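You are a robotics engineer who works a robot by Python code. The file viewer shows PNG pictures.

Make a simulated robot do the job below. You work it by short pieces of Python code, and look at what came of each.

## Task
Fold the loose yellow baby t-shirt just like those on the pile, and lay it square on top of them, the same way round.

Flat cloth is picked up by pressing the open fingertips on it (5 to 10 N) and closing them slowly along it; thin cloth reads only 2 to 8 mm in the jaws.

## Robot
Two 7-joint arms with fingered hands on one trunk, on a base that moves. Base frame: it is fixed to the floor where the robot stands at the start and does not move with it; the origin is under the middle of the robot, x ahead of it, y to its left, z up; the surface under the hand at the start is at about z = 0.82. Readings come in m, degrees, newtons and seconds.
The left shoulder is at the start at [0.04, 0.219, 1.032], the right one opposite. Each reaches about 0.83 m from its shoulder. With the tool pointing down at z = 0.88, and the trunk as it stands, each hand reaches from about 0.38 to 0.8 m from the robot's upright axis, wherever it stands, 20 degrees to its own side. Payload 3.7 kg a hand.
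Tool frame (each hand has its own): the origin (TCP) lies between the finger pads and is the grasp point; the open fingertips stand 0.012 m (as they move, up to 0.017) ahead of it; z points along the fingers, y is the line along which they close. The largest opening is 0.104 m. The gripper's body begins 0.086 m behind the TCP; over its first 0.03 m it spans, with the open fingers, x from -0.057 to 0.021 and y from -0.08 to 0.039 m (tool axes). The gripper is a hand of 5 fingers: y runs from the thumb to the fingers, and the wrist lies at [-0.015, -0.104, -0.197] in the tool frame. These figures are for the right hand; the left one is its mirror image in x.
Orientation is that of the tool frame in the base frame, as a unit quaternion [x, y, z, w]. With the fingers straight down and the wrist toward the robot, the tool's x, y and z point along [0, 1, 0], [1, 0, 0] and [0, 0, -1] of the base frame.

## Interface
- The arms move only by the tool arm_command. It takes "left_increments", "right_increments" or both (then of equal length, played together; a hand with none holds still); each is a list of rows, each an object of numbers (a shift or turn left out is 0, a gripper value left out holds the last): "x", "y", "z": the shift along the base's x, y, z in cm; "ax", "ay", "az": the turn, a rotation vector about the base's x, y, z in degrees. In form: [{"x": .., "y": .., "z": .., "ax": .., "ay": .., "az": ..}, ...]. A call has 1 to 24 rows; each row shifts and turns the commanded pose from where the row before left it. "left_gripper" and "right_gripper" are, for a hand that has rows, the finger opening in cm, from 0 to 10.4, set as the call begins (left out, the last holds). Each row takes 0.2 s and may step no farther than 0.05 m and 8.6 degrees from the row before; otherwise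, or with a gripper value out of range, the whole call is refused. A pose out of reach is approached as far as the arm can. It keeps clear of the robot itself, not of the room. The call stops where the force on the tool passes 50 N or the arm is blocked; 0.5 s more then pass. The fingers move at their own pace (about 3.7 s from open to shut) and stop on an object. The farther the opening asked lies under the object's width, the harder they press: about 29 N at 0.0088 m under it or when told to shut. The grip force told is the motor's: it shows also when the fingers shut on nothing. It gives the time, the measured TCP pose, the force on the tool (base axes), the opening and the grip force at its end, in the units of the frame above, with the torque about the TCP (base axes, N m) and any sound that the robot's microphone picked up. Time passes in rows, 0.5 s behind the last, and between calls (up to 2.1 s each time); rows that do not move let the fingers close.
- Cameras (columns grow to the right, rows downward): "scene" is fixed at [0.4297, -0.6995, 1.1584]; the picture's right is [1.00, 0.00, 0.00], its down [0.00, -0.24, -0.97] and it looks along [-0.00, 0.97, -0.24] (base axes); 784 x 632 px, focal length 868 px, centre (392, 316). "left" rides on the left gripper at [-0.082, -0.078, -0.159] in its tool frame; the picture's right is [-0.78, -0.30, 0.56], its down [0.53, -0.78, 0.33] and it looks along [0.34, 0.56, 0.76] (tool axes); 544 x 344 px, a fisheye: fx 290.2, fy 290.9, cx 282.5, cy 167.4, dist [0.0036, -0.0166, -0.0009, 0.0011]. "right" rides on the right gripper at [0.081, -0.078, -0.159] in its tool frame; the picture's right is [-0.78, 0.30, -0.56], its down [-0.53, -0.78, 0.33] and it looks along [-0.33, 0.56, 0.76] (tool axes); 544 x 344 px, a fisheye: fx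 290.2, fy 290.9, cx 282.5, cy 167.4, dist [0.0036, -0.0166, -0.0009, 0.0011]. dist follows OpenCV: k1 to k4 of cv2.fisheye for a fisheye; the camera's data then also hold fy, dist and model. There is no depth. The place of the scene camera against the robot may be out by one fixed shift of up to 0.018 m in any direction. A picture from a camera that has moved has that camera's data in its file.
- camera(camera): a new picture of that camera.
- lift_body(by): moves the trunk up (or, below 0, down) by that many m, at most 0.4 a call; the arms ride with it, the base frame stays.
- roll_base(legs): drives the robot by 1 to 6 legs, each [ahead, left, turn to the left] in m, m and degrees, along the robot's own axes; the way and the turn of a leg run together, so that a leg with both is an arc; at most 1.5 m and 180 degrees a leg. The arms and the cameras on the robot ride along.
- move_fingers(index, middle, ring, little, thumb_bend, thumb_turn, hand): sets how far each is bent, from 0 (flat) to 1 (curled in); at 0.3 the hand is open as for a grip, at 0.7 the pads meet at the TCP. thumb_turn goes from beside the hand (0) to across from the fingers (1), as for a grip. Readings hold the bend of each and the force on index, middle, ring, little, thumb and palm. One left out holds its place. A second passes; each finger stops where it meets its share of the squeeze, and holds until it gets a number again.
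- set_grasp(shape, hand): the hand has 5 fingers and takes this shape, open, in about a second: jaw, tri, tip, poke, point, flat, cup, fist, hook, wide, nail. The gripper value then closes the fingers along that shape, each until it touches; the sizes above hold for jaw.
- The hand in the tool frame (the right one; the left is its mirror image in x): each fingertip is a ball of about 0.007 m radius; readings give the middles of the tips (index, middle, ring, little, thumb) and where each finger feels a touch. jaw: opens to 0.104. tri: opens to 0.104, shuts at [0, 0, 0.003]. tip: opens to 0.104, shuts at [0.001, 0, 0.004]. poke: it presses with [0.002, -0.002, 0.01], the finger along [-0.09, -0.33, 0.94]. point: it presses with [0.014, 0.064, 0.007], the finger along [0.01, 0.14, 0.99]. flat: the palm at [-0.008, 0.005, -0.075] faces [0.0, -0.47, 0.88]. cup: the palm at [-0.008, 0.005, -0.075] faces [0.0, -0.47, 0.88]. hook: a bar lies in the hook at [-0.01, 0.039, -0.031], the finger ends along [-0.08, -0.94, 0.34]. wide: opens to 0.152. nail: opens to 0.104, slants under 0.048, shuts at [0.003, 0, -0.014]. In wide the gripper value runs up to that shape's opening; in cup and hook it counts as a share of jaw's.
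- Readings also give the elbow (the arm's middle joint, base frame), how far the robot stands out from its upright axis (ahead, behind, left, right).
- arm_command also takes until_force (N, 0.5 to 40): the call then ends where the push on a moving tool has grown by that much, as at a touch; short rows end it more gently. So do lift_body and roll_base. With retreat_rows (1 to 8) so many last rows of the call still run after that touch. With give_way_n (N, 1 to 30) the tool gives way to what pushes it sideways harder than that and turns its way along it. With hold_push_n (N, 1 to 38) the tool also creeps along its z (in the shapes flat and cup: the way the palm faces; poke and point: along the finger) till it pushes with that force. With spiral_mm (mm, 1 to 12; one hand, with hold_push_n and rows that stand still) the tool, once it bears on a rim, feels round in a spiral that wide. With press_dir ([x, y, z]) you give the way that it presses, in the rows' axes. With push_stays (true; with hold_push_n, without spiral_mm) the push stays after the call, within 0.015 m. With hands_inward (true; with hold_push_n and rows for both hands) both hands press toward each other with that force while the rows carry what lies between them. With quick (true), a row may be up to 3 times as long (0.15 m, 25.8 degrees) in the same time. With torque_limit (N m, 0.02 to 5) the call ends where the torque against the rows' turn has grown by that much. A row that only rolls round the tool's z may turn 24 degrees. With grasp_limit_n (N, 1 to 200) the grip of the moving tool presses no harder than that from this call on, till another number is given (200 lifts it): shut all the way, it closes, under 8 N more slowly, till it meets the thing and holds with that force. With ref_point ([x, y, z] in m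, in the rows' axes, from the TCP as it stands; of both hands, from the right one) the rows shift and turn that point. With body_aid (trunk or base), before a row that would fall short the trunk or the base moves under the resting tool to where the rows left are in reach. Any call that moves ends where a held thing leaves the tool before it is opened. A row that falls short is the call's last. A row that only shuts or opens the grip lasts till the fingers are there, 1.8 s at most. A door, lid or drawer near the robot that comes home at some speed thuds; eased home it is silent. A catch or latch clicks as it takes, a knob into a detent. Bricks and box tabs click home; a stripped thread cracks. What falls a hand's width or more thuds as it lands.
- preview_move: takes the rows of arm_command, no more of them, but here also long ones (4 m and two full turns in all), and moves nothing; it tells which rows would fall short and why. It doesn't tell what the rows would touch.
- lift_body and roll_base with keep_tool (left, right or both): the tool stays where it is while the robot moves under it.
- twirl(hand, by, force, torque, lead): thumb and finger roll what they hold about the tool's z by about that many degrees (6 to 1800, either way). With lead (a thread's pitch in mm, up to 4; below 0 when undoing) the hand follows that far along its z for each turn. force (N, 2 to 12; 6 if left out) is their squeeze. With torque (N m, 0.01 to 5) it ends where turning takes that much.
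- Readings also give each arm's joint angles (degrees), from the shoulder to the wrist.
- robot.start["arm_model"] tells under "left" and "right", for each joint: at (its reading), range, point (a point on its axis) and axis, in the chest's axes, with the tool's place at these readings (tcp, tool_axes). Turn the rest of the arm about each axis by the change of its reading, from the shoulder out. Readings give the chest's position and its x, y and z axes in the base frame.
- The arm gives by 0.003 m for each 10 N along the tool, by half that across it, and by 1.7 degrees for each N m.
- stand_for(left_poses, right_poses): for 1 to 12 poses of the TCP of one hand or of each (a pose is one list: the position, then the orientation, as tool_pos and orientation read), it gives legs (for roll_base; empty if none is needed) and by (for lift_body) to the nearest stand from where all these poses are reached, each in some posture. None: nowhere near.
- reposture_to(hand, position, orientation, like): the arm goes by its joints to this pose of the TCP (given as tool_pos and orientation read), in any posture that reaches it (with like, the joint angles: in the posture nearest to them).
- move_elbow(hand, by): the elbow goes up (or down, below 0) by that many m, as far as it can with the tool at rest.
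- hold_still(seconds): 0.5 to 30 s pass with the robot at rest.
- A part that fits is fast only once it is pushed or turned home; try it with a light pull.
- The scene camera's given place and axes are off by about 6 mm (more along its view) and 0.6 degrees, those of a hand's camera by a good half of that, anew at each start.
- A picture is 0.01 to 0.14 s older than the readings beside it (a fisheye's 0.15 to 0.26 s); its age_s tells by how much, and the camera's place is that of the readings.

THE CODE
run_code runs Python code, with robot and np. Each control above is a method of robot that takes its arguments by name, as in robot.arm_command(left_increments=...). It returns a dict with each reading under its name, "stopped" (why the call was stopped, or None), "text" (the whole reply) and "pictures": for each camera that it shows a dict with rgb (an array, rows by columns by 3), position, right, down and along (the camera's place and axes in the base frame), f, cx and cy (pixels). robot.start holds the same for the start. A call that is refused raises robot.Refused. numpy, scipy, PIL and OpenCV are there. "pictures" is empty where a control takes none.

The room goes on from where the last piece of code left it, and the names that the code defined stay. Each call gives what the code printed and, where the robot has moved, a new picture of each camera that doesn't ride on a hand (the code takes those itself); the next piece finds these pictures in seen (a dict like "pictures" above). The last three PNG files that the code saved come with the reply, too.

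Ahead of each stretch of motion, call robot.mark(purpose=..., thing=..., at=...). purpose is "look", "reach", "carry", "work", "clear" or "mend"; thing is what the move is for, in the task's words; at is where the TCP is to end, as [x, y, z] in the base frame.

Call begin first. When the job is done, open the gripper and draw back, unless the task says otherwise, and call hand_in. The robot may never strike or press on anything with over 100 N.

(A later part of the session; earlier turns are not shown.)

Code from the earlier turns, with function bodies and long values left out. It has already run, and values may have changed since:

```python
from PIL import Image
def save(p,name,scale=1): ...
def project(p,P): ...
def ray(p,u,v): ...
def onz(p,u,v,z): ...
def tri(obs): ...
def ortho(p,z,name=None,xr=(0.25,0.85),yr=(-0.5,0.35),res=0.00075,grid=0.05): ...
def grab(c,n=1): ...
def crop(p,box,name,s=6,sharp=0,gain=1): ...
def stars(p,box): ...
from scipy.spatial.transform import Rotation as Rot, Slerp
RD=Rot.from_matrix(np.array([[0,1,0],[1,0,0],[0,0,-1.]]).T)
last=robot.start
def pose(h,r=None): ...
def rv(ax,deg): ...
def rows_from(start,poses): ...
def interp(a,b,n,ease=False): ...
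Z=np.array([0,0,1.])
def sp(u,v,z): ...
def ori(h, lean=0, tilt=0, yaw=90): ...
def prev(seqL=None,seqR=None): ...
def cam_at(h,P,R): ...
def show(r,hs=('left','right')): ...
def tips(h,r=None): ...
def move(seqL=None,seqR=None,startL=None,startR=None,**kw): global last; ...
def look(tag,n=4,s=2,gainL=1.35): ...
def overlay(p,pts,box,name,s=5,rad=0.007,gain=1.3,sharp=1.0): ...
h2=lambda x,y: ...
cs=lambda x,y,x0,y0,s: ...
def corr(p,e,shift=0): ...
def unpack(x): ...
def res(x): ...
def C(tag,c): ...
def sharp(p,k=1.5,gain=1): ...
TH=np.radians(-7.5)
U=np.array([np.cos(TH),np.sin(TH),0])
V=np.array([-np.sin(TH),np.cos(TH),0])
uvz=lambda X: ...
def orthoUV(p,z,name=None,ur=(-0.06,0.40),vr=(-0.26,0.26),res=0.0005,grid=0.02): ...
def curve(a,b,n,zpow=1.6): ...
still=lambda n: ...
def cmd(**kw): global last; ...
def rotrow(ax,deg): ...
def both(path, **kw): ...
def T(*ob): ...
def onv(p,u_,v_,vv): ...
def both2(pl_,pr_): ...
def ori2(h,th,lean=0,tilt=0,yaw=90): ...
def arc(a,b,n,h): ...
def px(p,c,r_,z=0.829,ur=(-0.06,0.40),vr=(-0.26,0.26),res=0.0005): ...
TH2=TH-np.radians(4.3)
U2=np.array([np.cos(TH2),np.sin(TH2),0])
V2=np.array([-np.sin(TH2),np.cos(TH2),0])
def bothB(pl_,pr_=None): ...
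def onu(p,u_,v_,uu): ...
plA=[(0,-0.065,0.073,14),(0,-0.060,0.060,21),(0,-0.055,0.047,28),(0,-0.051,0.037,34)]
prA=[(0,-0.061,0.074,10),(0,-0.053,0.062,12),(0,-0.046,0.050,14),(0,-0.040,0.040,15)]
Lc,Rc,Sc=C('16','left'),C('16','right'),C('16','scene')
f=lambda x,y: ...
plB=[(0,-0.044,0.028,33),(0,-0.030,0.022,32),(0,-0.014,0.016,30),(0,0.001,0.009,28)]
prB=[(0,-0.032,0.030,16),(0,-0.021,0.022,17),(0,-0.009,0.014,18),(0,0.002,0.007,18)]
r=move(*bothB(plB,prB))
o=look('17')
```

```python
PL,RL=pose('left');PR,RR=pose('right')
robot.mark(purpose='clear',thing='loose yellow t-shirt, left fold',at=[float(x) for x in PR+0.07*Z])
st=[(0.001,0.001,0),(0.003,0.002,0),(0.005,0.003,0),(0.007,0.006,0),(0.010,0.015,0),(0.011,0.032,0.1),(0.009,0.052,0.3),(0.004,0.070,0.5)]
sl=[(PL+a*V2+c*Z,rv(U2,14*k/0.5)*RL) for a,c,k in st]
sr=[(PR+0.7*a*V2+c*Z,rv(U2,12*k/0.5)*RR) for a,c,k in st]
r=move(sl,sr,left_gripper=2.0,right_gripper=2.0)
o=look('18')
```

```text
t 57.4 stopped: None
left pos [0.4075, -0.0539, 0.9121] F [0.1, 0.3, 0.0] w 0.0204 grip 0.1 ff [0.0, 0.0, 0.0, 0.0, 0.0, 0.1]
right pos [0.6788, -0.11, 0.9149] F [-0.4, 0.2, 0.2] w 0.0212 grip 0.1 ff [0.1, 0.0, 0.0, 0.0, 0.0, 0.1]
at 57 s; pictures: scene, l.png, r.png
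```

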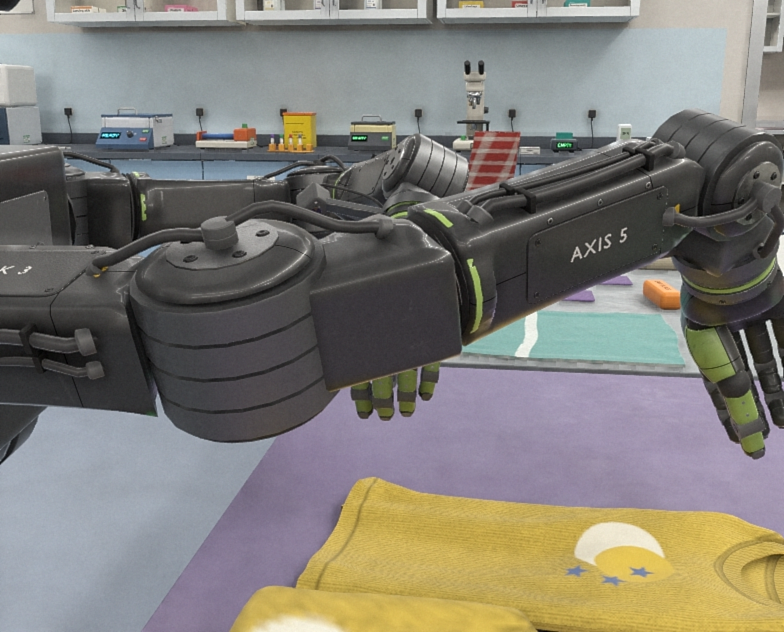

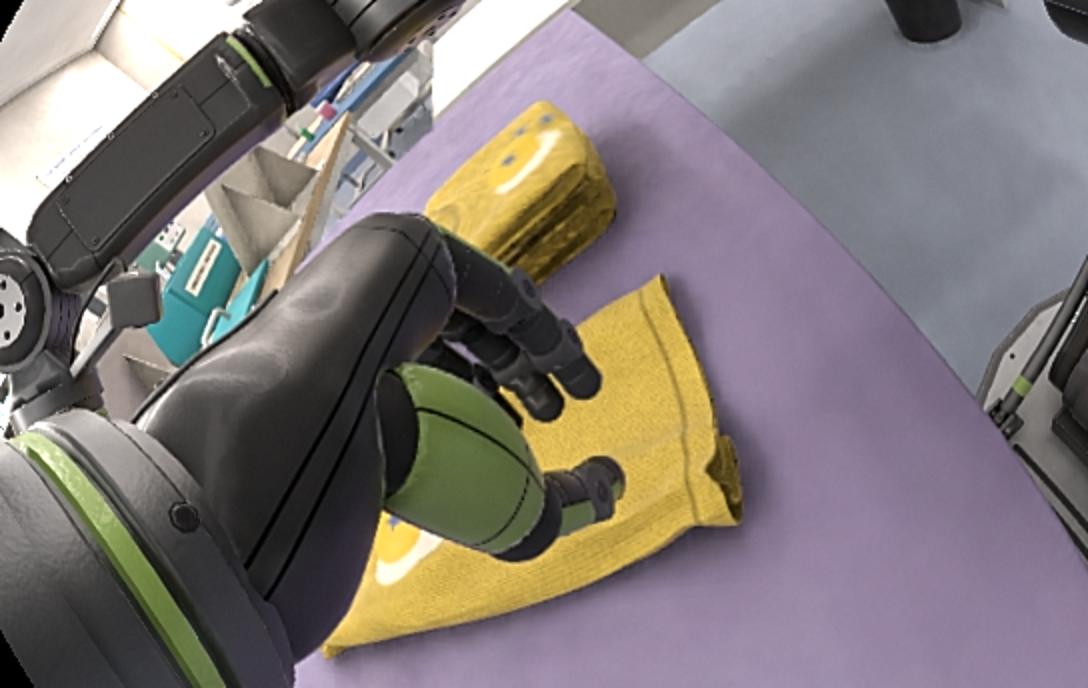

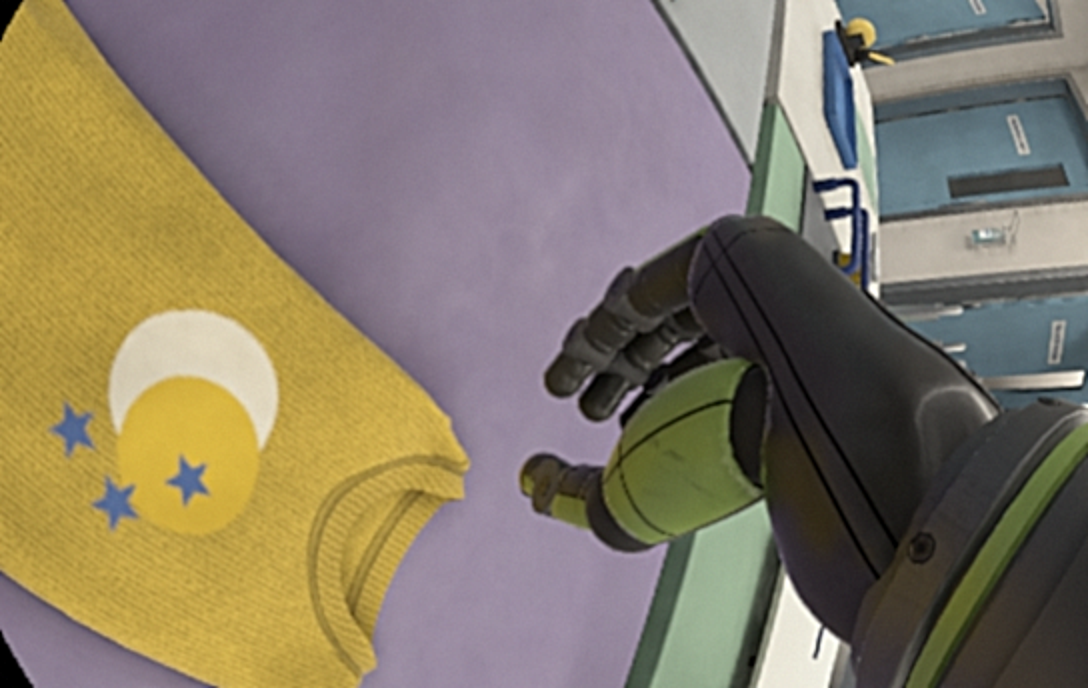

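```python
Lc,Rc,Sc=C('18','left'),C('18','right'),C('18','scene')
kw=dict(ur=(-0.04,0.38),vr=(-0.2,0.06),res=0.0005)
Image.fromarray(np.hstack([orthoUV(sharp(Lc,0.6,1.3),0.838,**kw),orthoUV(sharp(Rc),0.838,**kw),orthoUV(sharp(Sc,0.3),0.838,**kw)])).save('a.png')
crop(Lc,(310,190,390,280),'b.png',10,0.8,1.4)
for n,a,b in[('s1',h2(188,479),(641,572)),('s2',h2(114,502),(611,580)),('s3',h2(73,429),(575,571))]: print(n,T((Rc,*a),(Sc,*b)))
print('hemR',T((Lc,*h2(661,274)),(C('17','left'),*h2(632,243))))
# emulate base shifts in previews
def base_T(a,l,t):
    return np.array([a,l,0.]),rv(Z,t)
def emu(seq,B):
    t,R=B;return [(R.inv().apply(p-t),R.inv()*r) for p,r in seq]
def ori3(h,th,yaw=20,roll=7,pitch=0):
    u=np.array([np.cos(th),np.sin(th),0]);v=np.array([-np.sin(th),np.cos(th),0]);s=1 if h=='right' else -1
    return rv(v,-pitch)*rv(Z,np.degrees(th)+s*yaw)*rv([1,0,0],s*roll)*RD
def plan3(h,yaw,roll,half=0.057):
    s=-1 if h=='right' else 1
    c=sp(0.174,-0.069,0);pc=sp(0,-0.2655,0)
    return [(c+s*half*V2+0.93*Z,ori3(h,TH2,yaw,roll)),(c+s*half*V2+0.835*Z,ori3(h,TH2,yaw,roll)),(c+s*half*V2+0.07*U2+0.95*Z,ori3(h,TH2,yaw,roll,5)),(c+s*half*V2+0.08*U2+1.08*Z,ori3(h,TH2,yaw,roll,10)),
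            (pc+s*half*V+0.16*U+1.08*Z,ori3(h,TH,yaw,roll,10)),(pc+s*half*V+0.08*U+0.97*Z,ori3(h,TH,yaw,roll,20)),(pc+s*half*V-0.005*U+0.905*Z,ori3(h,TH,yaw,roll,28)),(pc+s*half*V-0.04*U+0.95*Z,ori3(h,TH,yaw,roll,28))]
for B in[(0,0,0),(-0.07,-0.17,-7.5)]:
  for yaw,roll in[(20,7),(28,5)]:
    print('---',B,yaw,roll)
    r=robot.preview_move(left_increments=rows_from(pose('left'),emu(plan3('left',yaw,roll),base_T(*B))),right_increments=rows_from(pose('right'),emu(plan3('right',yaw,roll),base_T(*B))))
    print([l for l in r['text'].split('\n') if 'fingertips' not in l])
```

```text
s1 (array([ 0.232 , -0.0668,  0.8332]), [[1.5, 1.0], [-1.8, 0.2]])
s2 (array([ 0.2098, -0.0865,  0.8371]), [[1.0, 0.7], [-1.2, 0.0]])
s3 (array([ 0.187 , -0.0732,  0.8341]), [[1.1, 0.9], [-1.3, -0.1]])
hemR (array([-0.0022, -0.1135,  0.8301]), [[0.9, -0.7], [-1.1, 0.7]])
--- (0, 0, 0) 20 7
["left hand would fall short: row 5, 6, 8 (row 5: the arm would meet the robot's body; short by 0.062 m and 1.0 degrees; no clear posture reaches the last pose from here; it does with the base -0.071 m ahead and -0.071 to the left; with body_aid the robot looks for a place from which the rows are in reach)"]
--- (0, 0, 0) 28 5
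["left hand would fall short: row 5, 6, 8 (row 5: the arm would meet the robot's body; short by 0.063 m and 1.0 degrees; no clear posture reaches the last pose from here; it does with the base -0.071 m ahead and -0.071 to the left; with body_aid the robot looks for a place from which the rows are in reach)"]
--- (-0.07, -0.17, -7.5) 20 7
['right hand would fall short: row 7, 8 (row 7: joint 4 at its end (1 is at the shoulder); short by 0.016 m and 1.0 degrees; the last pose is in reach with the trunk moved by -0.1 m; with body_aid the robot looks for a place from which the rows are in reach)']
--- (-0.07, -0.17, -7.5) 28 5
['right hand would fall short: row 7, 8 (row 7: joint 4 at its end (1 is at the shoulder); short by 0.009 m and 1.0 degrees; the last pose is in reach with the trunk moved by -0.1 m; with body_aid the robot looks for a place from which the rows are in reach)']
at 57 s; pictures: scene, a.png, b.png
```

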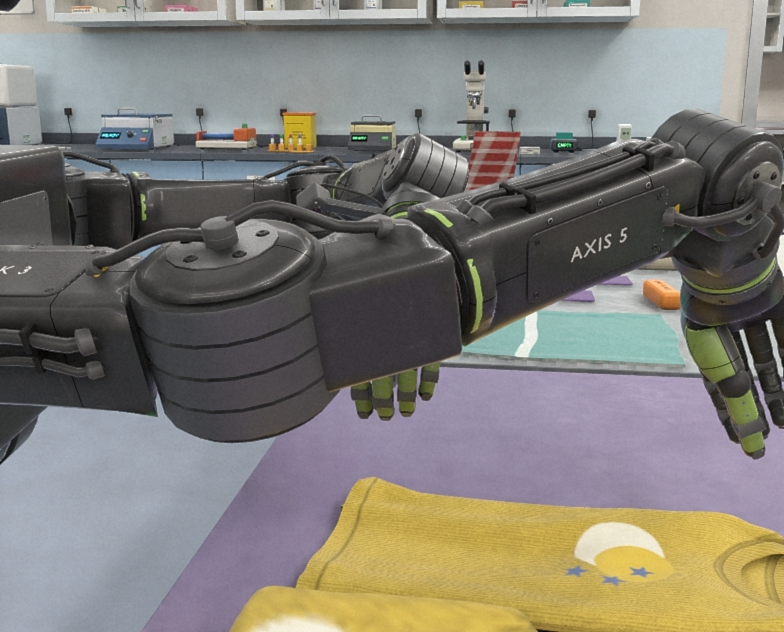

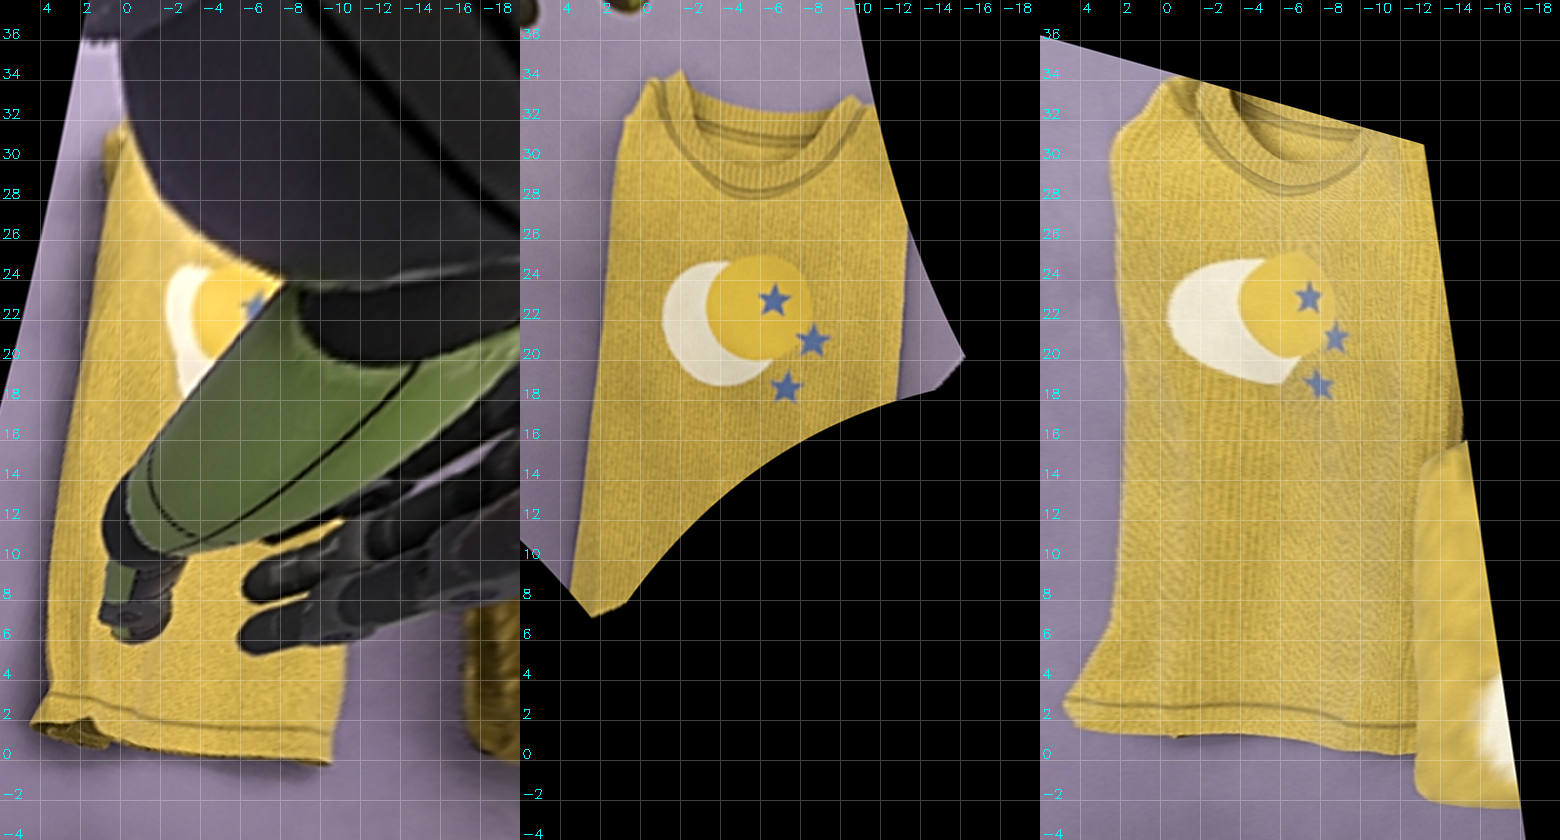

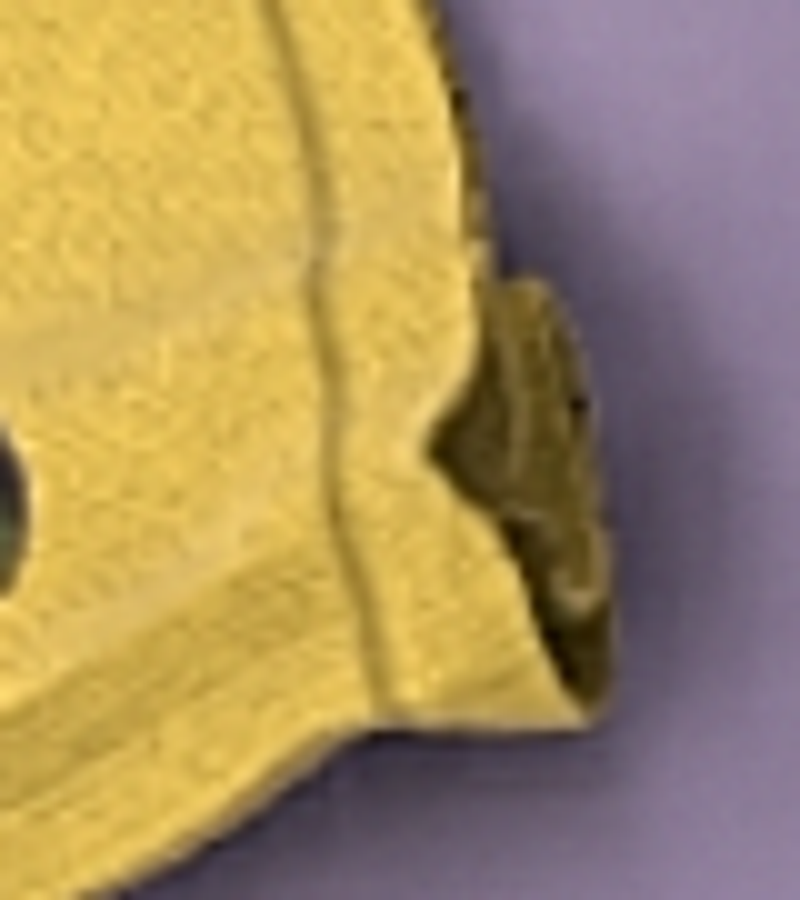

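```python
def plan3(h,yaw,roll,half=0.057,pe=28):
    s=-1 if h=='right' else 1
    c=sp(0.174,-0.052,0);pc=sp(0,-0.2655,0)
    return [(c+s*half*V2+0.93*Z,ori3(h,TH2,yaw,roll)),(c+s*half*V2+0.835*Z,ori3(h,TH2,yaw,roll)),(c+s*half*V2+0.95*Z,ori3(h,TH2,yaw,roll,0)),(c+s*half*V2-0.01*U2+1.10*Z,ori3(h,TH2,yaw,roll,0)),
            (pc+s*half*V+0.19*U+1.09*Z,ori3(h,TH,yaw,roll,0)),(pc+s*half*V+0.08*U+0.97*Z,ori3(h,TH,yaw,roll,15)),(pc+s*half*V-0.015*U+0.90*Z,ori3(h,TH,yaw,roll,pe)),(pc+s*half*V-0.04*U+0.97*Z,ori3(h,TH,yaw,roll,pe))]
for B in[(-0.10,-0.15,0),(-0.12,-0.15,0),(-0.10,-0.15,-7.5),(-0.12,-0.18,-7.5),(-0.12,-0.21,0),(-0.14,-0.18,0)]:
  for yaw,roll in[(20,7)]:
    print('---',B,yaw,roll)
    r=robot.preview_move(left_increments=rows_from(pose('left'),emu(plan3('left',yaw,roll),base_T(*B))),right_increments=rows_from(pose('right'),emu(plan3('right',yaw,roll),base_T(*B))))
    print([l for l in r['text'].split('\n') if 'fingertips' not in l])
q=lambda s:[list(map(float,p))+list(map(float,r.as_quat())) for p,r in s]
print(robot.stand_for(left_poses=q(plan3('left',20,7)),right_poses=q(plan3('right',20,7)))['text'])
for yaw,roll in[(20,7),(28,5),(25,7),(30,7)]:
    a=cam_at('left',*plan3('left',yaw,roll)[1])['position'];b=cam_at('right',*plan3('right',yaw,roll)[1])['position'];print(yaw,roll,np.linalg.norm(a-b))
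```

```text
--- (-0.1, -0.15, 0) 20 7
['left hand would fall short: row 5 (row 5: the arm is stretched; short by 0.087 m and 2.0 degrees; another posture of the arm reaches the last pose; with body_aid the robot looks for a place from which the rows are in reach)', 'right hand would fall short: row 7, 8 (row 7: joint 4 at its end (1 is at the shoulder); short by 0.017 m and 2.0 degrees; the last pose is in reach with the trunk moved by -0.1 m; with body_aid the robot looks for a place from which the rows are in reach)']
--- (-0.12, -0.15, 0) 20 7
['left hand would fall short: row 5 (row 5: the arm is stretched; short by 0.183 m and 3.0 degrees; another posture of the arm reaches the last pose; with body_aid the robot looks for a place from which the rows are in reach)', 'right hand would fall short: row 8 (row 8: joint 4 at its end (1 is at the shoulder); short by 0.07 m and 0.0 degrees; the last pose is in reach with the trunk moved by -0.05 m; with body_aid the robot looks for a place from which the rows are in reach)']
--- (-0.1, -0.15, -7.5) 20 7
['left hand would fall short: row 5 (row 5: the arm is stretched; short by 0.009 m and 0.0 degrees; another posture of the arm reaches the last pose; with body_aid the robot looks for a place from which the rows are in reach)', 'right hand would fall short: row 8 (row 8: joint 4 at its end (1 is at the shoulder); short by 0.037 m and 0.0 degrees; the last pose is in reach with the trunk moved by -0.05 m; with body_aid the robot looks for a place from which the rows are in reach)']
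--- (-0.12, -0.18, -7.5) 20 7
['left hand would fall short: row 5 (row 5: the arm is stretched; short by 0.02 m and 0.0 degrees; another posture of the arm reaches the last pose; with body_aid the robot looks for a place from which the rows are in reach)']
--- (-0.12, -0.21, 0) 20 7
['left hand would fall short: row 5 (row 5: the arm is stretched; short by 0.097 m and 2.0 degrees; another posture of the arm reaches the last pose; with body_aid the robot looks for a place from which the rows are in reach)', 'right hand would fall short: row 7, 8 (row 7: joint 4 at its end (1 is at the shoulder); short by 0.009 m and 1.0 degrees; the last pose is in reach with the trunk moved by -0.05 m; with body_aid the robot looks for a place from which the rows are in reach)']
--- (-0.14, -0.18, 0) 20 7
['left hand would fall short: row 4, 5 (row 4: the arm is stretched; short by 0.046 m and 0.0 degrees; another posture of the arm reaches the last pose; with body_aid the robot looks for a place from which the rows are in reach)']
legs: [[0.0, 0.0, -15.0]]
by: 0.2
20 7 0.05290526107526435
28 5 0.06975827932801486
25 7 0.06971118653428612
30 7 0.08685699219159043
at 57 s; pictures: scene
```

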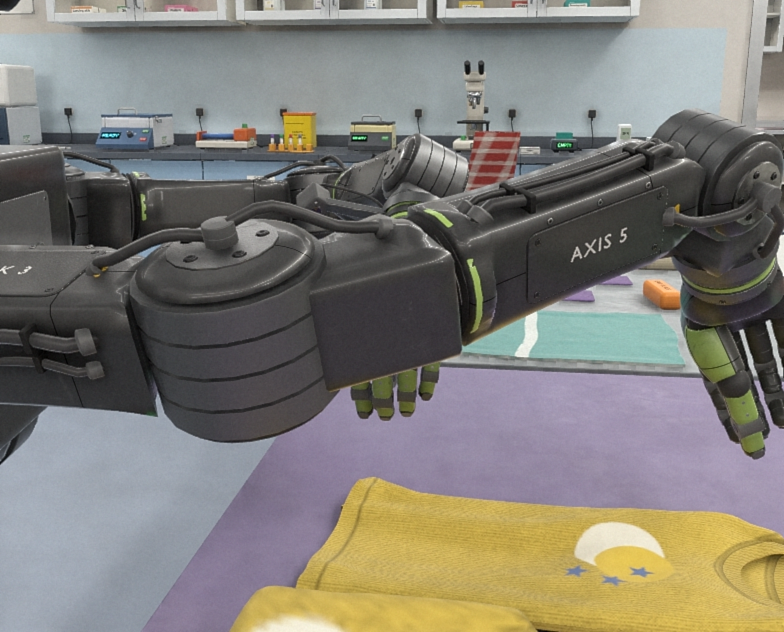

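```python
def emu(seq,B):
    t=np.array([B[0],B[1],B[3]]);R=rv(Z,B[2]) if B[2] else Rot.identity()
    return [(R.inv().apply(p-t),R.inv()*r) for p,r in seq]
for B in[(0,0,-15,0.19),(0,0,-22,0.15),(0,0,-22,0.19),(-0.05,-0.12,-10,0.15),(-0.06,-0.16,-7.5,0.15),(-0.05,-0.10,-15,0.15),(-0.04,-0.2,0,0.15),(-0.07,-0.15,-10,0.10)]:
    for yaw,roll in[(25,7)]:
        sl=emu(plan3('left',yaw,roll),B);sr=emu(plan3('right',yaw,roll),B)
        r=robot.preview_move(left_increments=rows_from(pose('left'),sl),right_increments=rows_from(pose('right'),sr))
        print(B,[l[:150] for l in r['text'].split('\n') if 'fingertips' not in l])
```

```text
(0, 0, -15, 0.19) ['every row is in reach']
(0, 0, -22, 0.15) ['every row is in reach']
(0, 0, -22, 0.19) ['every row is in reach']
(-0.05, -0.12, -10, 0.15) ['right hand would fall short: row 8 (row 8: joint 4 at its end (1 is at the shoulder); short by 0.029 m and 0.0 degrees; the last pose is in reach with']
(-0.06, -0.16, -7.5, 0.15) ['right hand would fall short: row 8 (row 8: joint 4 at its end (1 is at the shoulder); short by 0.048 m and 0.0 degrees; the last pose is in reach with']
(-0.05, -0.1, -15, 0.15) ['every row is in reach']
(-0.04, -0.2, 0, 0.15) ['right hand would fall short: row 7, 8 (row 7: joint 4 at its end (1 is at the shoulder); short by 0.057 m and 6.0 degrees; the last pose is in reach w']
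(-0.07, -0.15, -10, 0.1) ['right hand would fall short: row 8 (row 8: joint 4 at its end (1 is at the shoulder); short by 0.05 m and 0.0 degrees; the last pose is in reach with ']
at 57 s; pictures: scene
```

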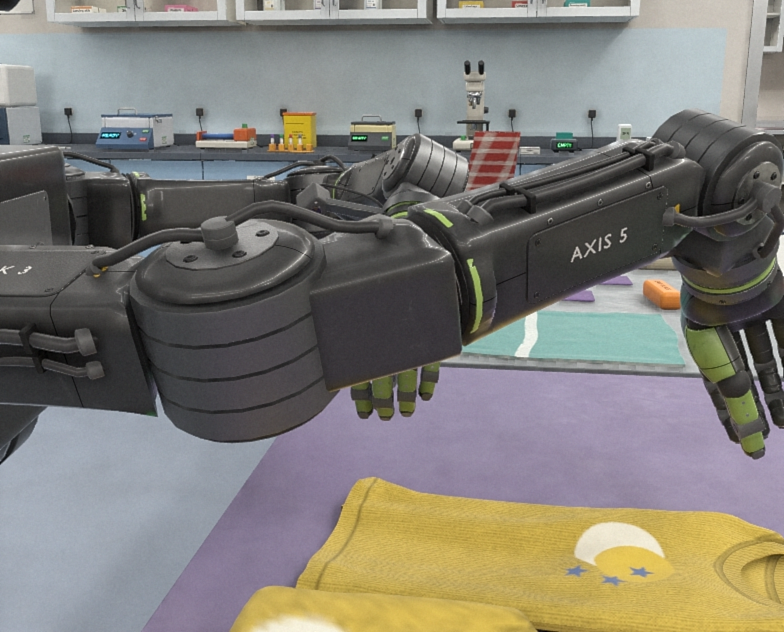

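```python
TH3=np.radians(-13);U3=np.array([np.cos(TH3),np.sin(TH3),0]);V3=np.array([-np.sin(TH3),np.cos(TH3),0])
c3=sp(0.172,-0.0515,0);YW,RO,HF=17,11,0.055
hL=(c3+(HF+0.006)*V3+0.895*Z,ori3('left',TH3,YW,RO,0.5));hR=(c3-(HF+0.006)*V3+0.895*Z,ori3('right',TH3,YW,RO,0.5))
def keypts(h,p,r):
    m=np.array([1 if h=='right' else -1,1,1])
    pts=np.array([[0.081,-0.078,-0.159],[0.04,-0.09,-0.16],[-0.015,-0.104,-0.197],[-0.015,-0.06,-0.14],[-0.015,0,-0.09],[0,0.035,-0.05],[-0.04,0.035,-0.05],[0,0.03,0],[-0.04,0.03,0],[0,-0.03,0],[0,-0.045,-0.06]])*m
    rad=np.array([0.024,0.008,0.05,0.04,0.04,0.012,0.012,0.009,0.009,0.009,0.016])
    return p+r.apply(pts),rad
def gap(a,b):
    A,ra=keypts('left',*a);B,rb=keypts('right',*b)
    return (np.linalg.norm(A[:,None]-B[None],axis=2)-ra[:,None]-rb[None]).min()
n=14
sl=arc(pose('left'),hL,n,0.012);sr=arc(pose('right'),hR,n,0.012)
sr=[(p-V3*0.025*np.sin(np.pi*(i+1)/n),r_) for i,(p,r_) in enumerate(sr)]
print(np.round([gap(a,b) for a,b in zip(sl,sr)],3), gap((hL[0]-0.006*V3,hL[1]),(hR[0]+0.006*V3,hR[1])))
r=prev(sl,sr)
print(np.round([uvz(keypts('right',*b)[0][[0,8]]) for b in sr[::3]],3).tolist())
```

```text
[0.093 0.086 0.08  0.074 0.072 0.072 0.075 0.081 0.08  0.077 0.059 0.045
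 0.034 0.026] 0.013560910213743366
every row is in reach
left fingertips at the last pose, as now bent (base frame): [[0.559, -0.097, 0.892], [0.568, -0.083, 0.889], [0.576, -0.068, 0.889], [0.587, -0.054, 0.899], [0.532, -0.074, 0.892]]
right fingertips at the last pose, as now bent (base frame): [[0.536, -0.194, 0.892], [0.537, -0.211, 0.889], [0.538, -0.228, 0.89], [0.543, -0.244, 0.899], [0.501, -0.203, 0.892]]
Traceback (most recent call last):
  File "code40", line 18, in <module>
    print(np.round([uvz(keypts('right',*b)[0][[0,8]]) for b in sr[::3]],3).tolist())
                    ~~~^^^^^^^^^^^^^^^^^^^^^^^^^^^^^^
  File "code11", line 6, in <lambda>
    uvz=lambda X:np.round([(X-O)@U,(X-O)@V,X[2]],4)
                                           ~^^^
IndexError: index 2 is out of bounds for axis 0 with size 2
at 57 s; pictures: scene
```

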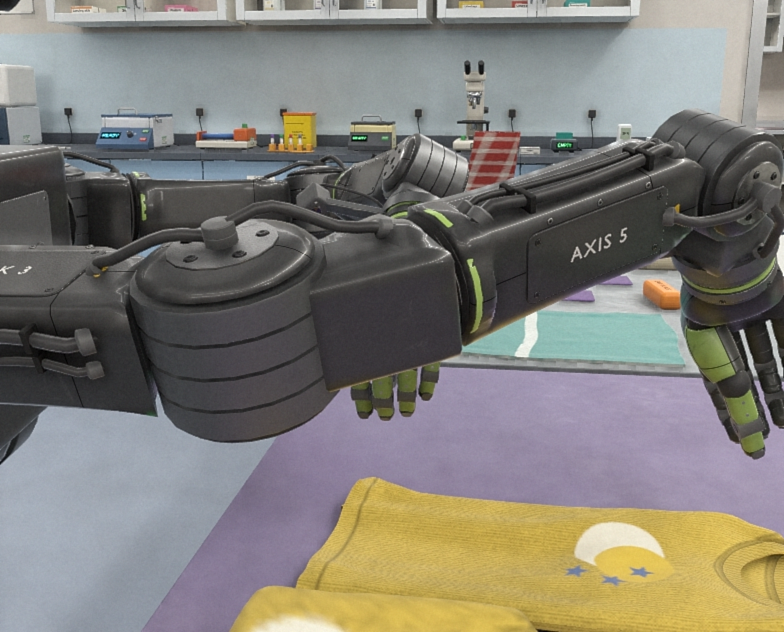

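```python
robot.mark(purpose='reach',thing='loose yellow t-shirt, half line',at=[float(x) for x in c3-HF*V3+0.838*Z])
r=move(sl,sr,left_gripper=4.4,right_gripper=4.4);print(r['left_elbow'],r['right_elbow'])
o=look('19')
Lc,Rc,Sc=C('19','left'),C('19','right'),C('19','scene')
kw=dict(ur=(-0.04,0.38),vr=(-0.2,0.06),res=0.0005)
Image.fromarray(np.hstack([orthoUV(sharp(Lc,0.6,1.3),0.836,**kw),orthoUV(sharp(Rc),0.836,**kw),orthoUV(sharp(Sc,0.3),0.836,**kw)])).save('a.png')
```

```text
t 61.3 stopped: None
left pos [0.5476, -0.0829, 0.8944] F [0.3, 0.3, 0.1] w 0.0428 grip 0.1 ff [0.1, 0.0, 0.0, 0.0, 0.0, 0.0]
right pos [0.5192, -0.2017, 0.895] F [0.7, -0.4, 0.0] w 0.0438 grip 0.1 ff [0.0, 0.0, 0.0, 0.0, 0.1, 0.1]
[0.3441, 0.2769, 1.1029] [0.226, -0.477, 1.0311]
at 61 s; pictures: scene, l.png, r.png, a.png
```

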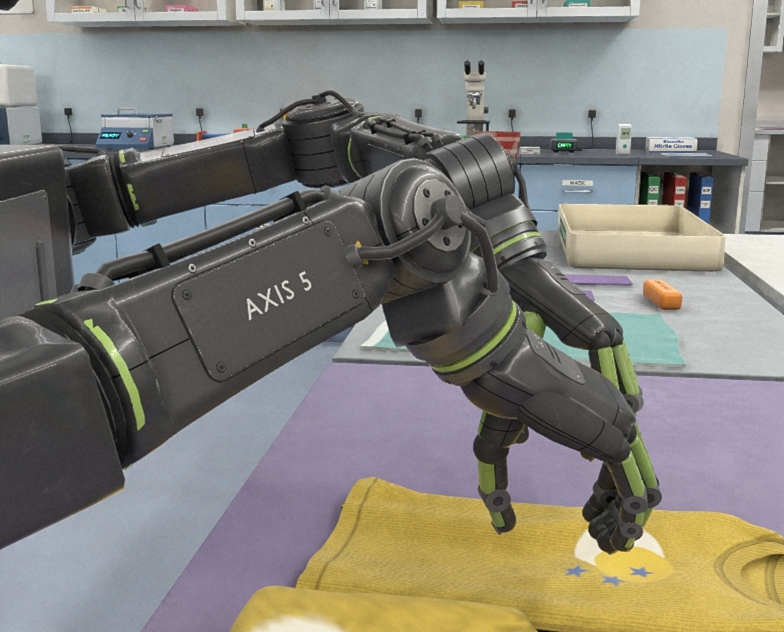

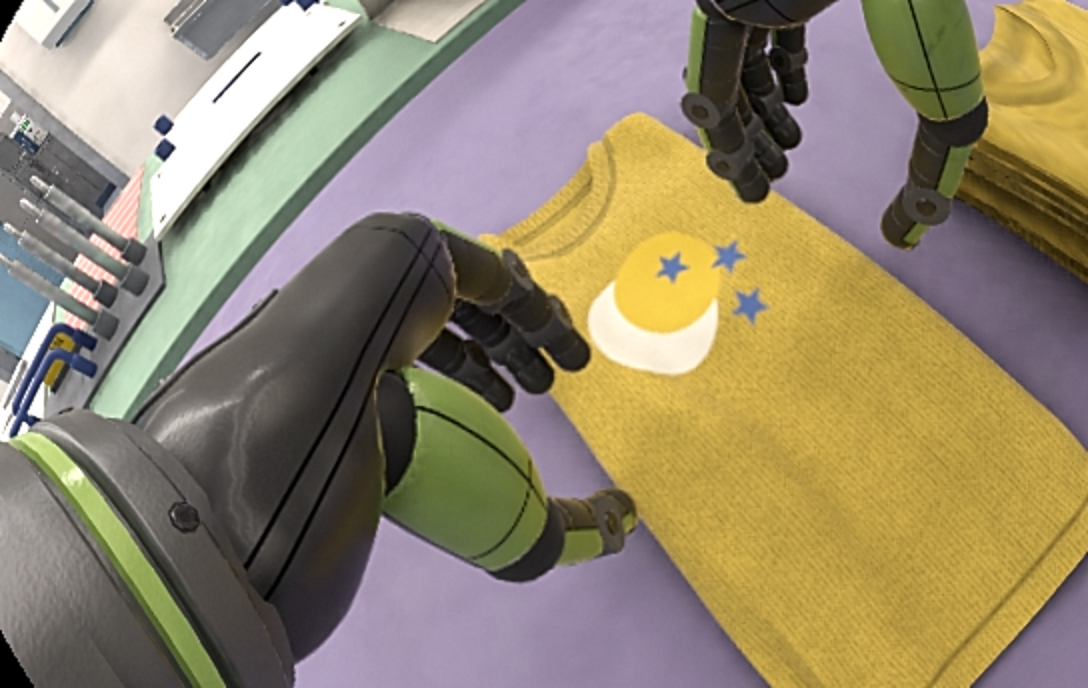

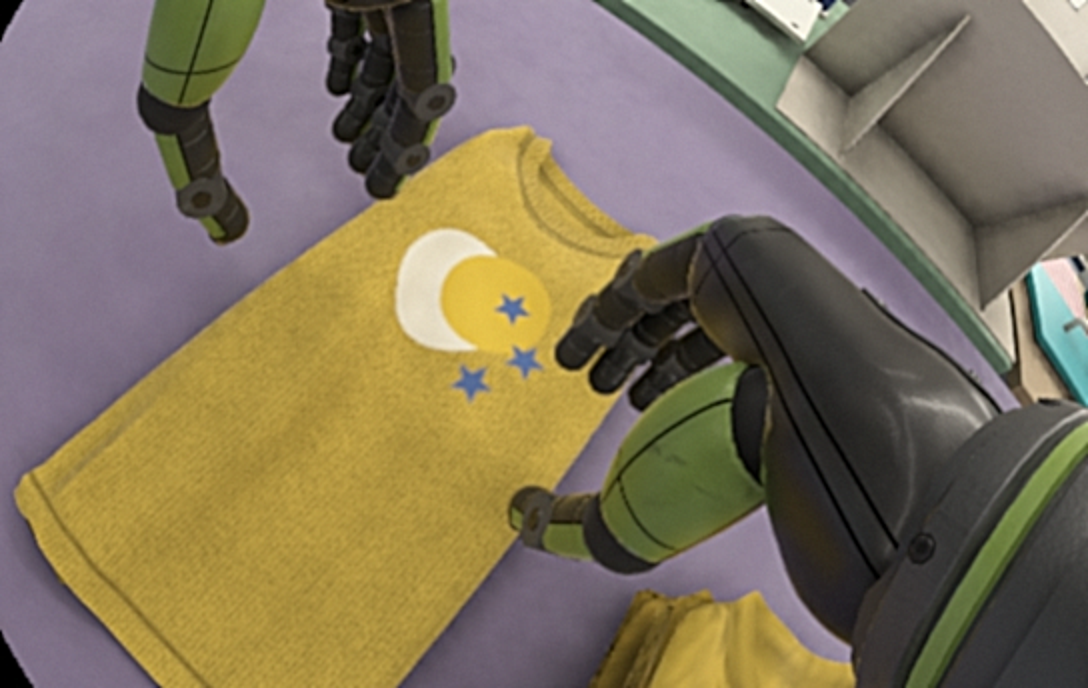

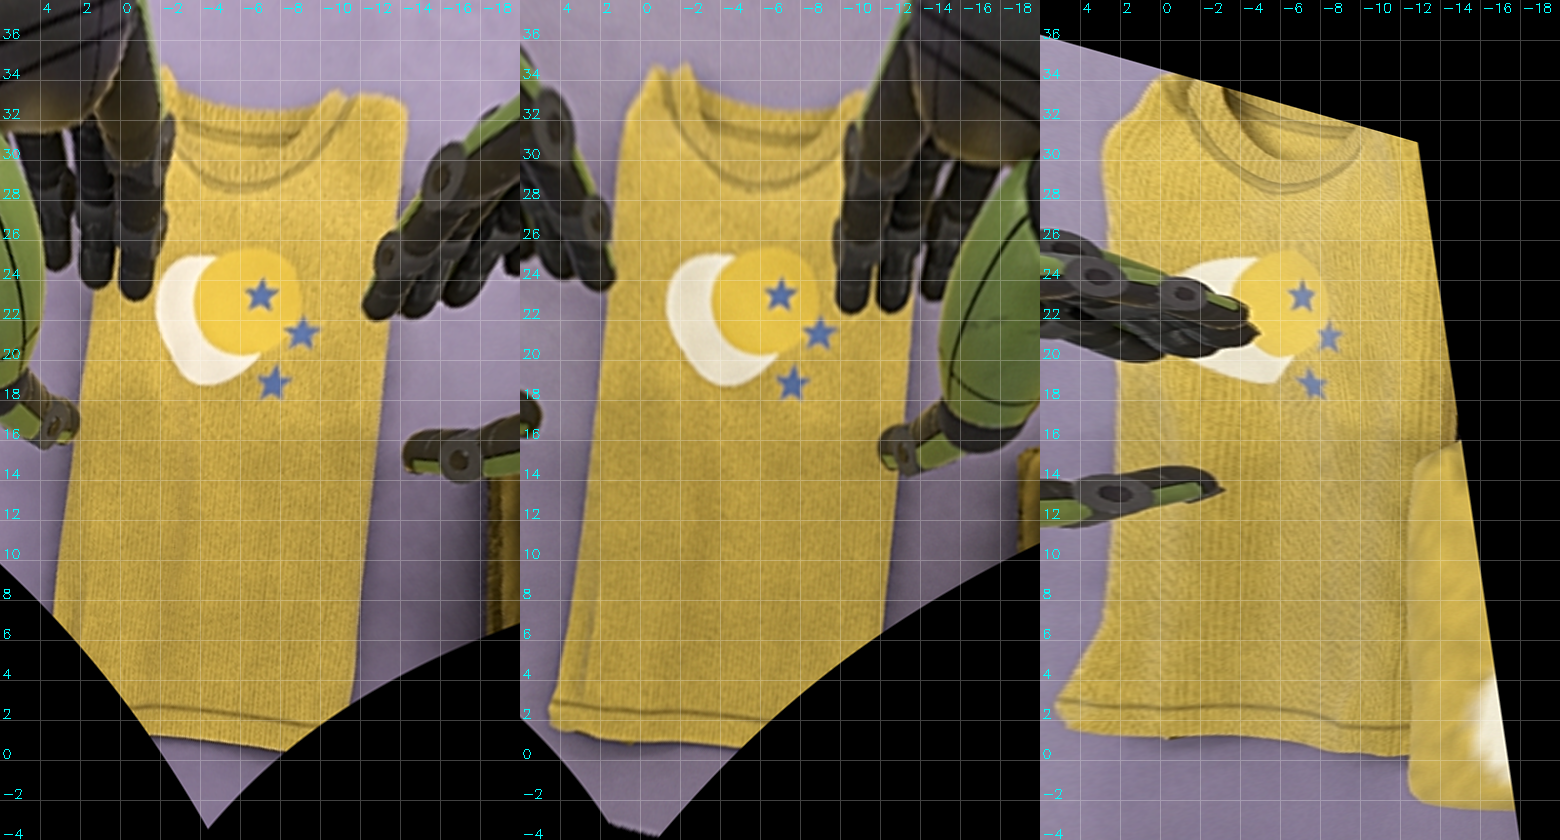

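```python
gL=(sp(0.1705,0.000,0.848),ori3('left',TH3,YW,RO,0.0));gR=(sp(0.1595,-0.1125,0.850),ori3('right',TH3,YW,RO,0.0))
print(gap(gL,gR))
r=move(curve(pose('left'),gL,4),curve(pose('right'),gR,4))
robot.mark(purpose='work',thing='loose yellow t-shirt, pinch up the half line',at=[float(x) for x in gR[0]-0.012*Z])
r=cmd(left_increments=[{'z':0}]*8,right_increments=[{'z':0}]*8,hold_push_n=7,press_dir=[0,0,-1])
def cop(h,r=None):
    r=r or last;F=np.array(r[h+'_wrist_force']);M=np.array(r[h+'_wrist_torque']);P_,R_=pose(h,r)
    # contact plane 0.011 under the TCP
    x=(-0.011*F[0]-M[1])/F[2];y=(M[0]-0.011*F[1])/F[2]
    return np.round(R_.inv().apply([x,y,-0.011]),4)
print(cop('left'),cop('right'),r['left_elbow'],r['right_elbow'])
o=look('20')
```

```text
0.016628454463158346
t 62.6 stopped: None
left pos [0.5385, -0.092, 0.8483] F [0.5, 0.3, 0.0] w 0.0428 grip 0.1 ff [0.1, 0.0, 0.0, 0.0, 0.0, 0.1]
right pos [0.5133, -0.2022, 0.8492] F [0.4, -0.2, 0.8] w 0.044 grip 0.0 ff [0.0, 0.0, 0.0, 0.1, 0.0, 0.0]
t 64.6 stopped: None
left pos [0.539, -0.093, 0.8346] F [0.7, 0.1, 6.2] w 0.044 grip 0.0 ff [0.0, 0.1, 0.1, 0.0, 0.0, 0.0]
right pos [0.5141, -0.2018, 0.8389] F [0.7, 0.1, 7.3] w 0.0448 grip 0.1 ff [0.0, 0.1, 0.0, 0.0, 0.0, 0.1]
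[0.0071 0.0254 0.0099] [-0.0056  0.0068  0.0102] [0.3511, 0.2679, 1.0781] [0.218, -0.482, 1.0122]
at 65 s; pictures: scene, l.png, r.png
```

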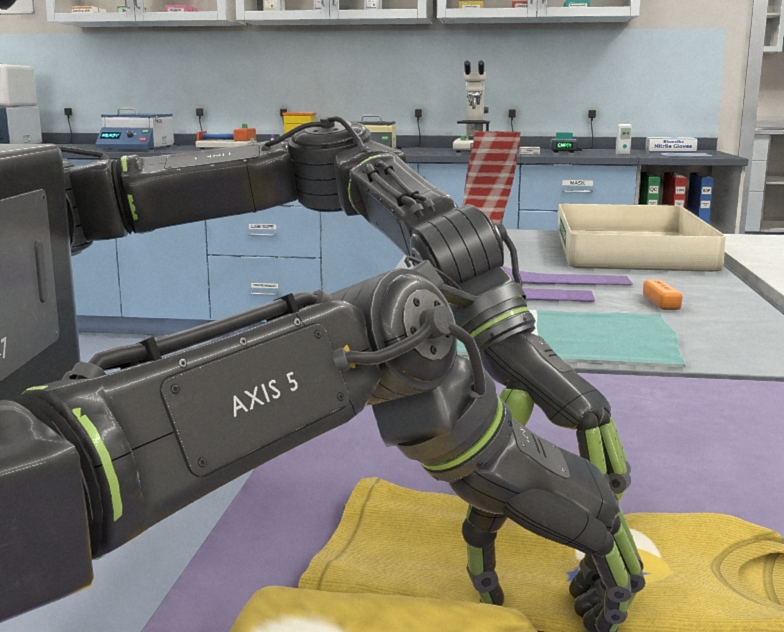

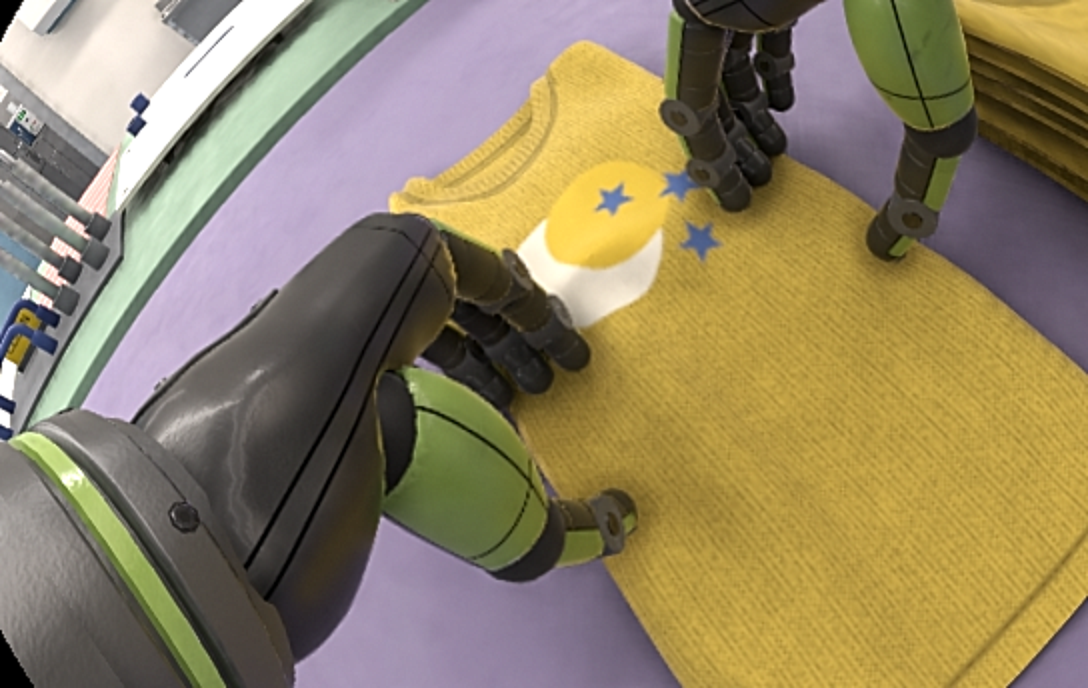

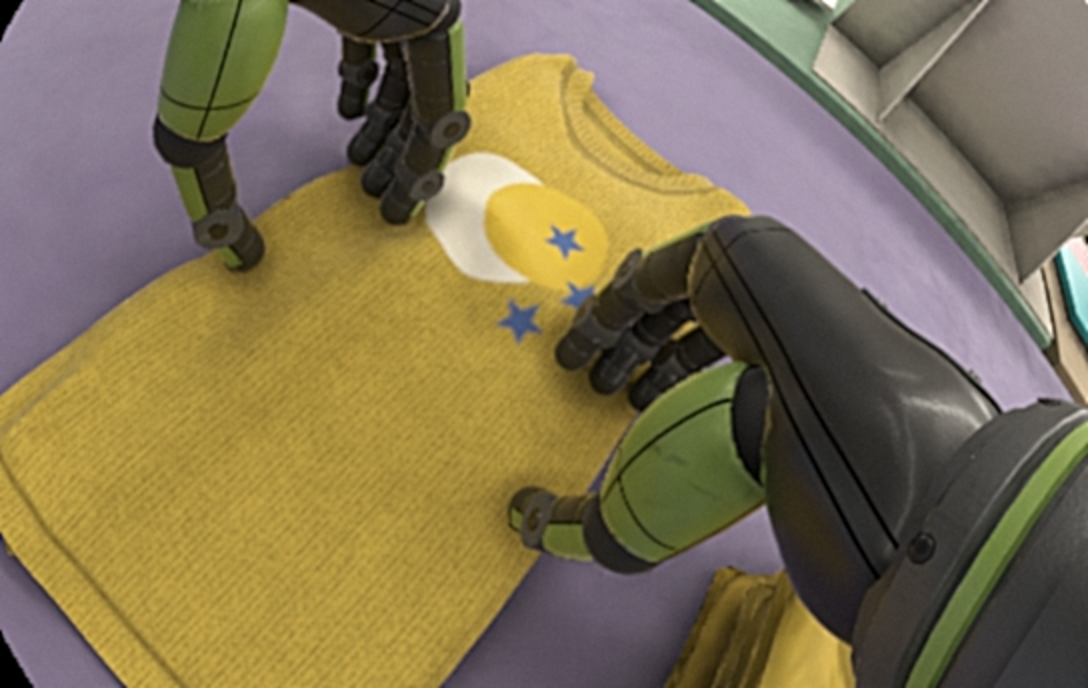

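```python
def pitchrow(h,deg):
    y=pose(h)[1].apply([0,1,0]);y[2]=0;y/=np.linalg.norm(y);return rotrow(np.cross(y,Z),deg)
r=cmd(left_increments=[pitchrow('left',1.7)]+[{'z':0}]*2,right_increments=[pitchrow('right',0.3)]+[{'z':0}]*2,hold_push_n=8,press_dir=[0,0,-1])
print(cop('left'),cop('right'))
if abs(cop('left')[1])<0.018 and abs(cop('right')[1])<0.018:
    r=cmd(left_increments=[{'z':0}]*9,right_increments=[{'z':0}]*9,hold_push_n=8,press_dir=[0,0,-1],left_gripper=0,right_gripper=0)
    print(r['left_fingertips'],r['right_fingertips'])
o=look('21')
```

```text
t 65.8 stopped: None
left pos [0.5394, -0.0928, 0.8344] F [0.7, 0.1, 8.0] w 0.0424 grip 0.0 ff [0.0, 0.0, 0.0, 0.0, 0.0, 0.0]
right pos [0.5137, -0.2017, 0.8392] F [0.2, 0.0, 7.9] w 0.0442 grip 0.0 ff [0.0, 0.0, 0.0, 0.1, 0.0, 0.1]
[ 0.0055 -0.0064  0.0099] [-0.0034  0.0159  0.0108]
t 69.9 stopped: None
left pos [0.5388, -0.0928, 0.8343] F [0.1, 0.5, 7.9] w 0.0 grip 28.9 ff [0.0, 0.0, 0.0, 0.0, 0.0, 0.1]
right pos [0.5136, -0.201, 0.8389] F [0.1, 0.5, 7.7] w 0.0 grip 28.6 ff [0.0, 0.1, 0.0, 0.0, 0.0, 0.0]
[[-0.006, 0.0066, 0.0051], [0.0098, 0.0065, 0.0021], [0.028, -0.0004, -0.0002], [0.0435, 0.0026, -0.0122], [-0.0012, -0.0085, 0.0031]] [[0.006, 0.0075, 0.005], [-0.0109, 0.0071, 0.0028], [-0.0274, 0.0003, -0.0003], [-0.0429, 0.0014, -0.0121], [0.0011, -0.0078, 0.0037]]
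at 70 s; pictures: scene, l.png, r.png
```

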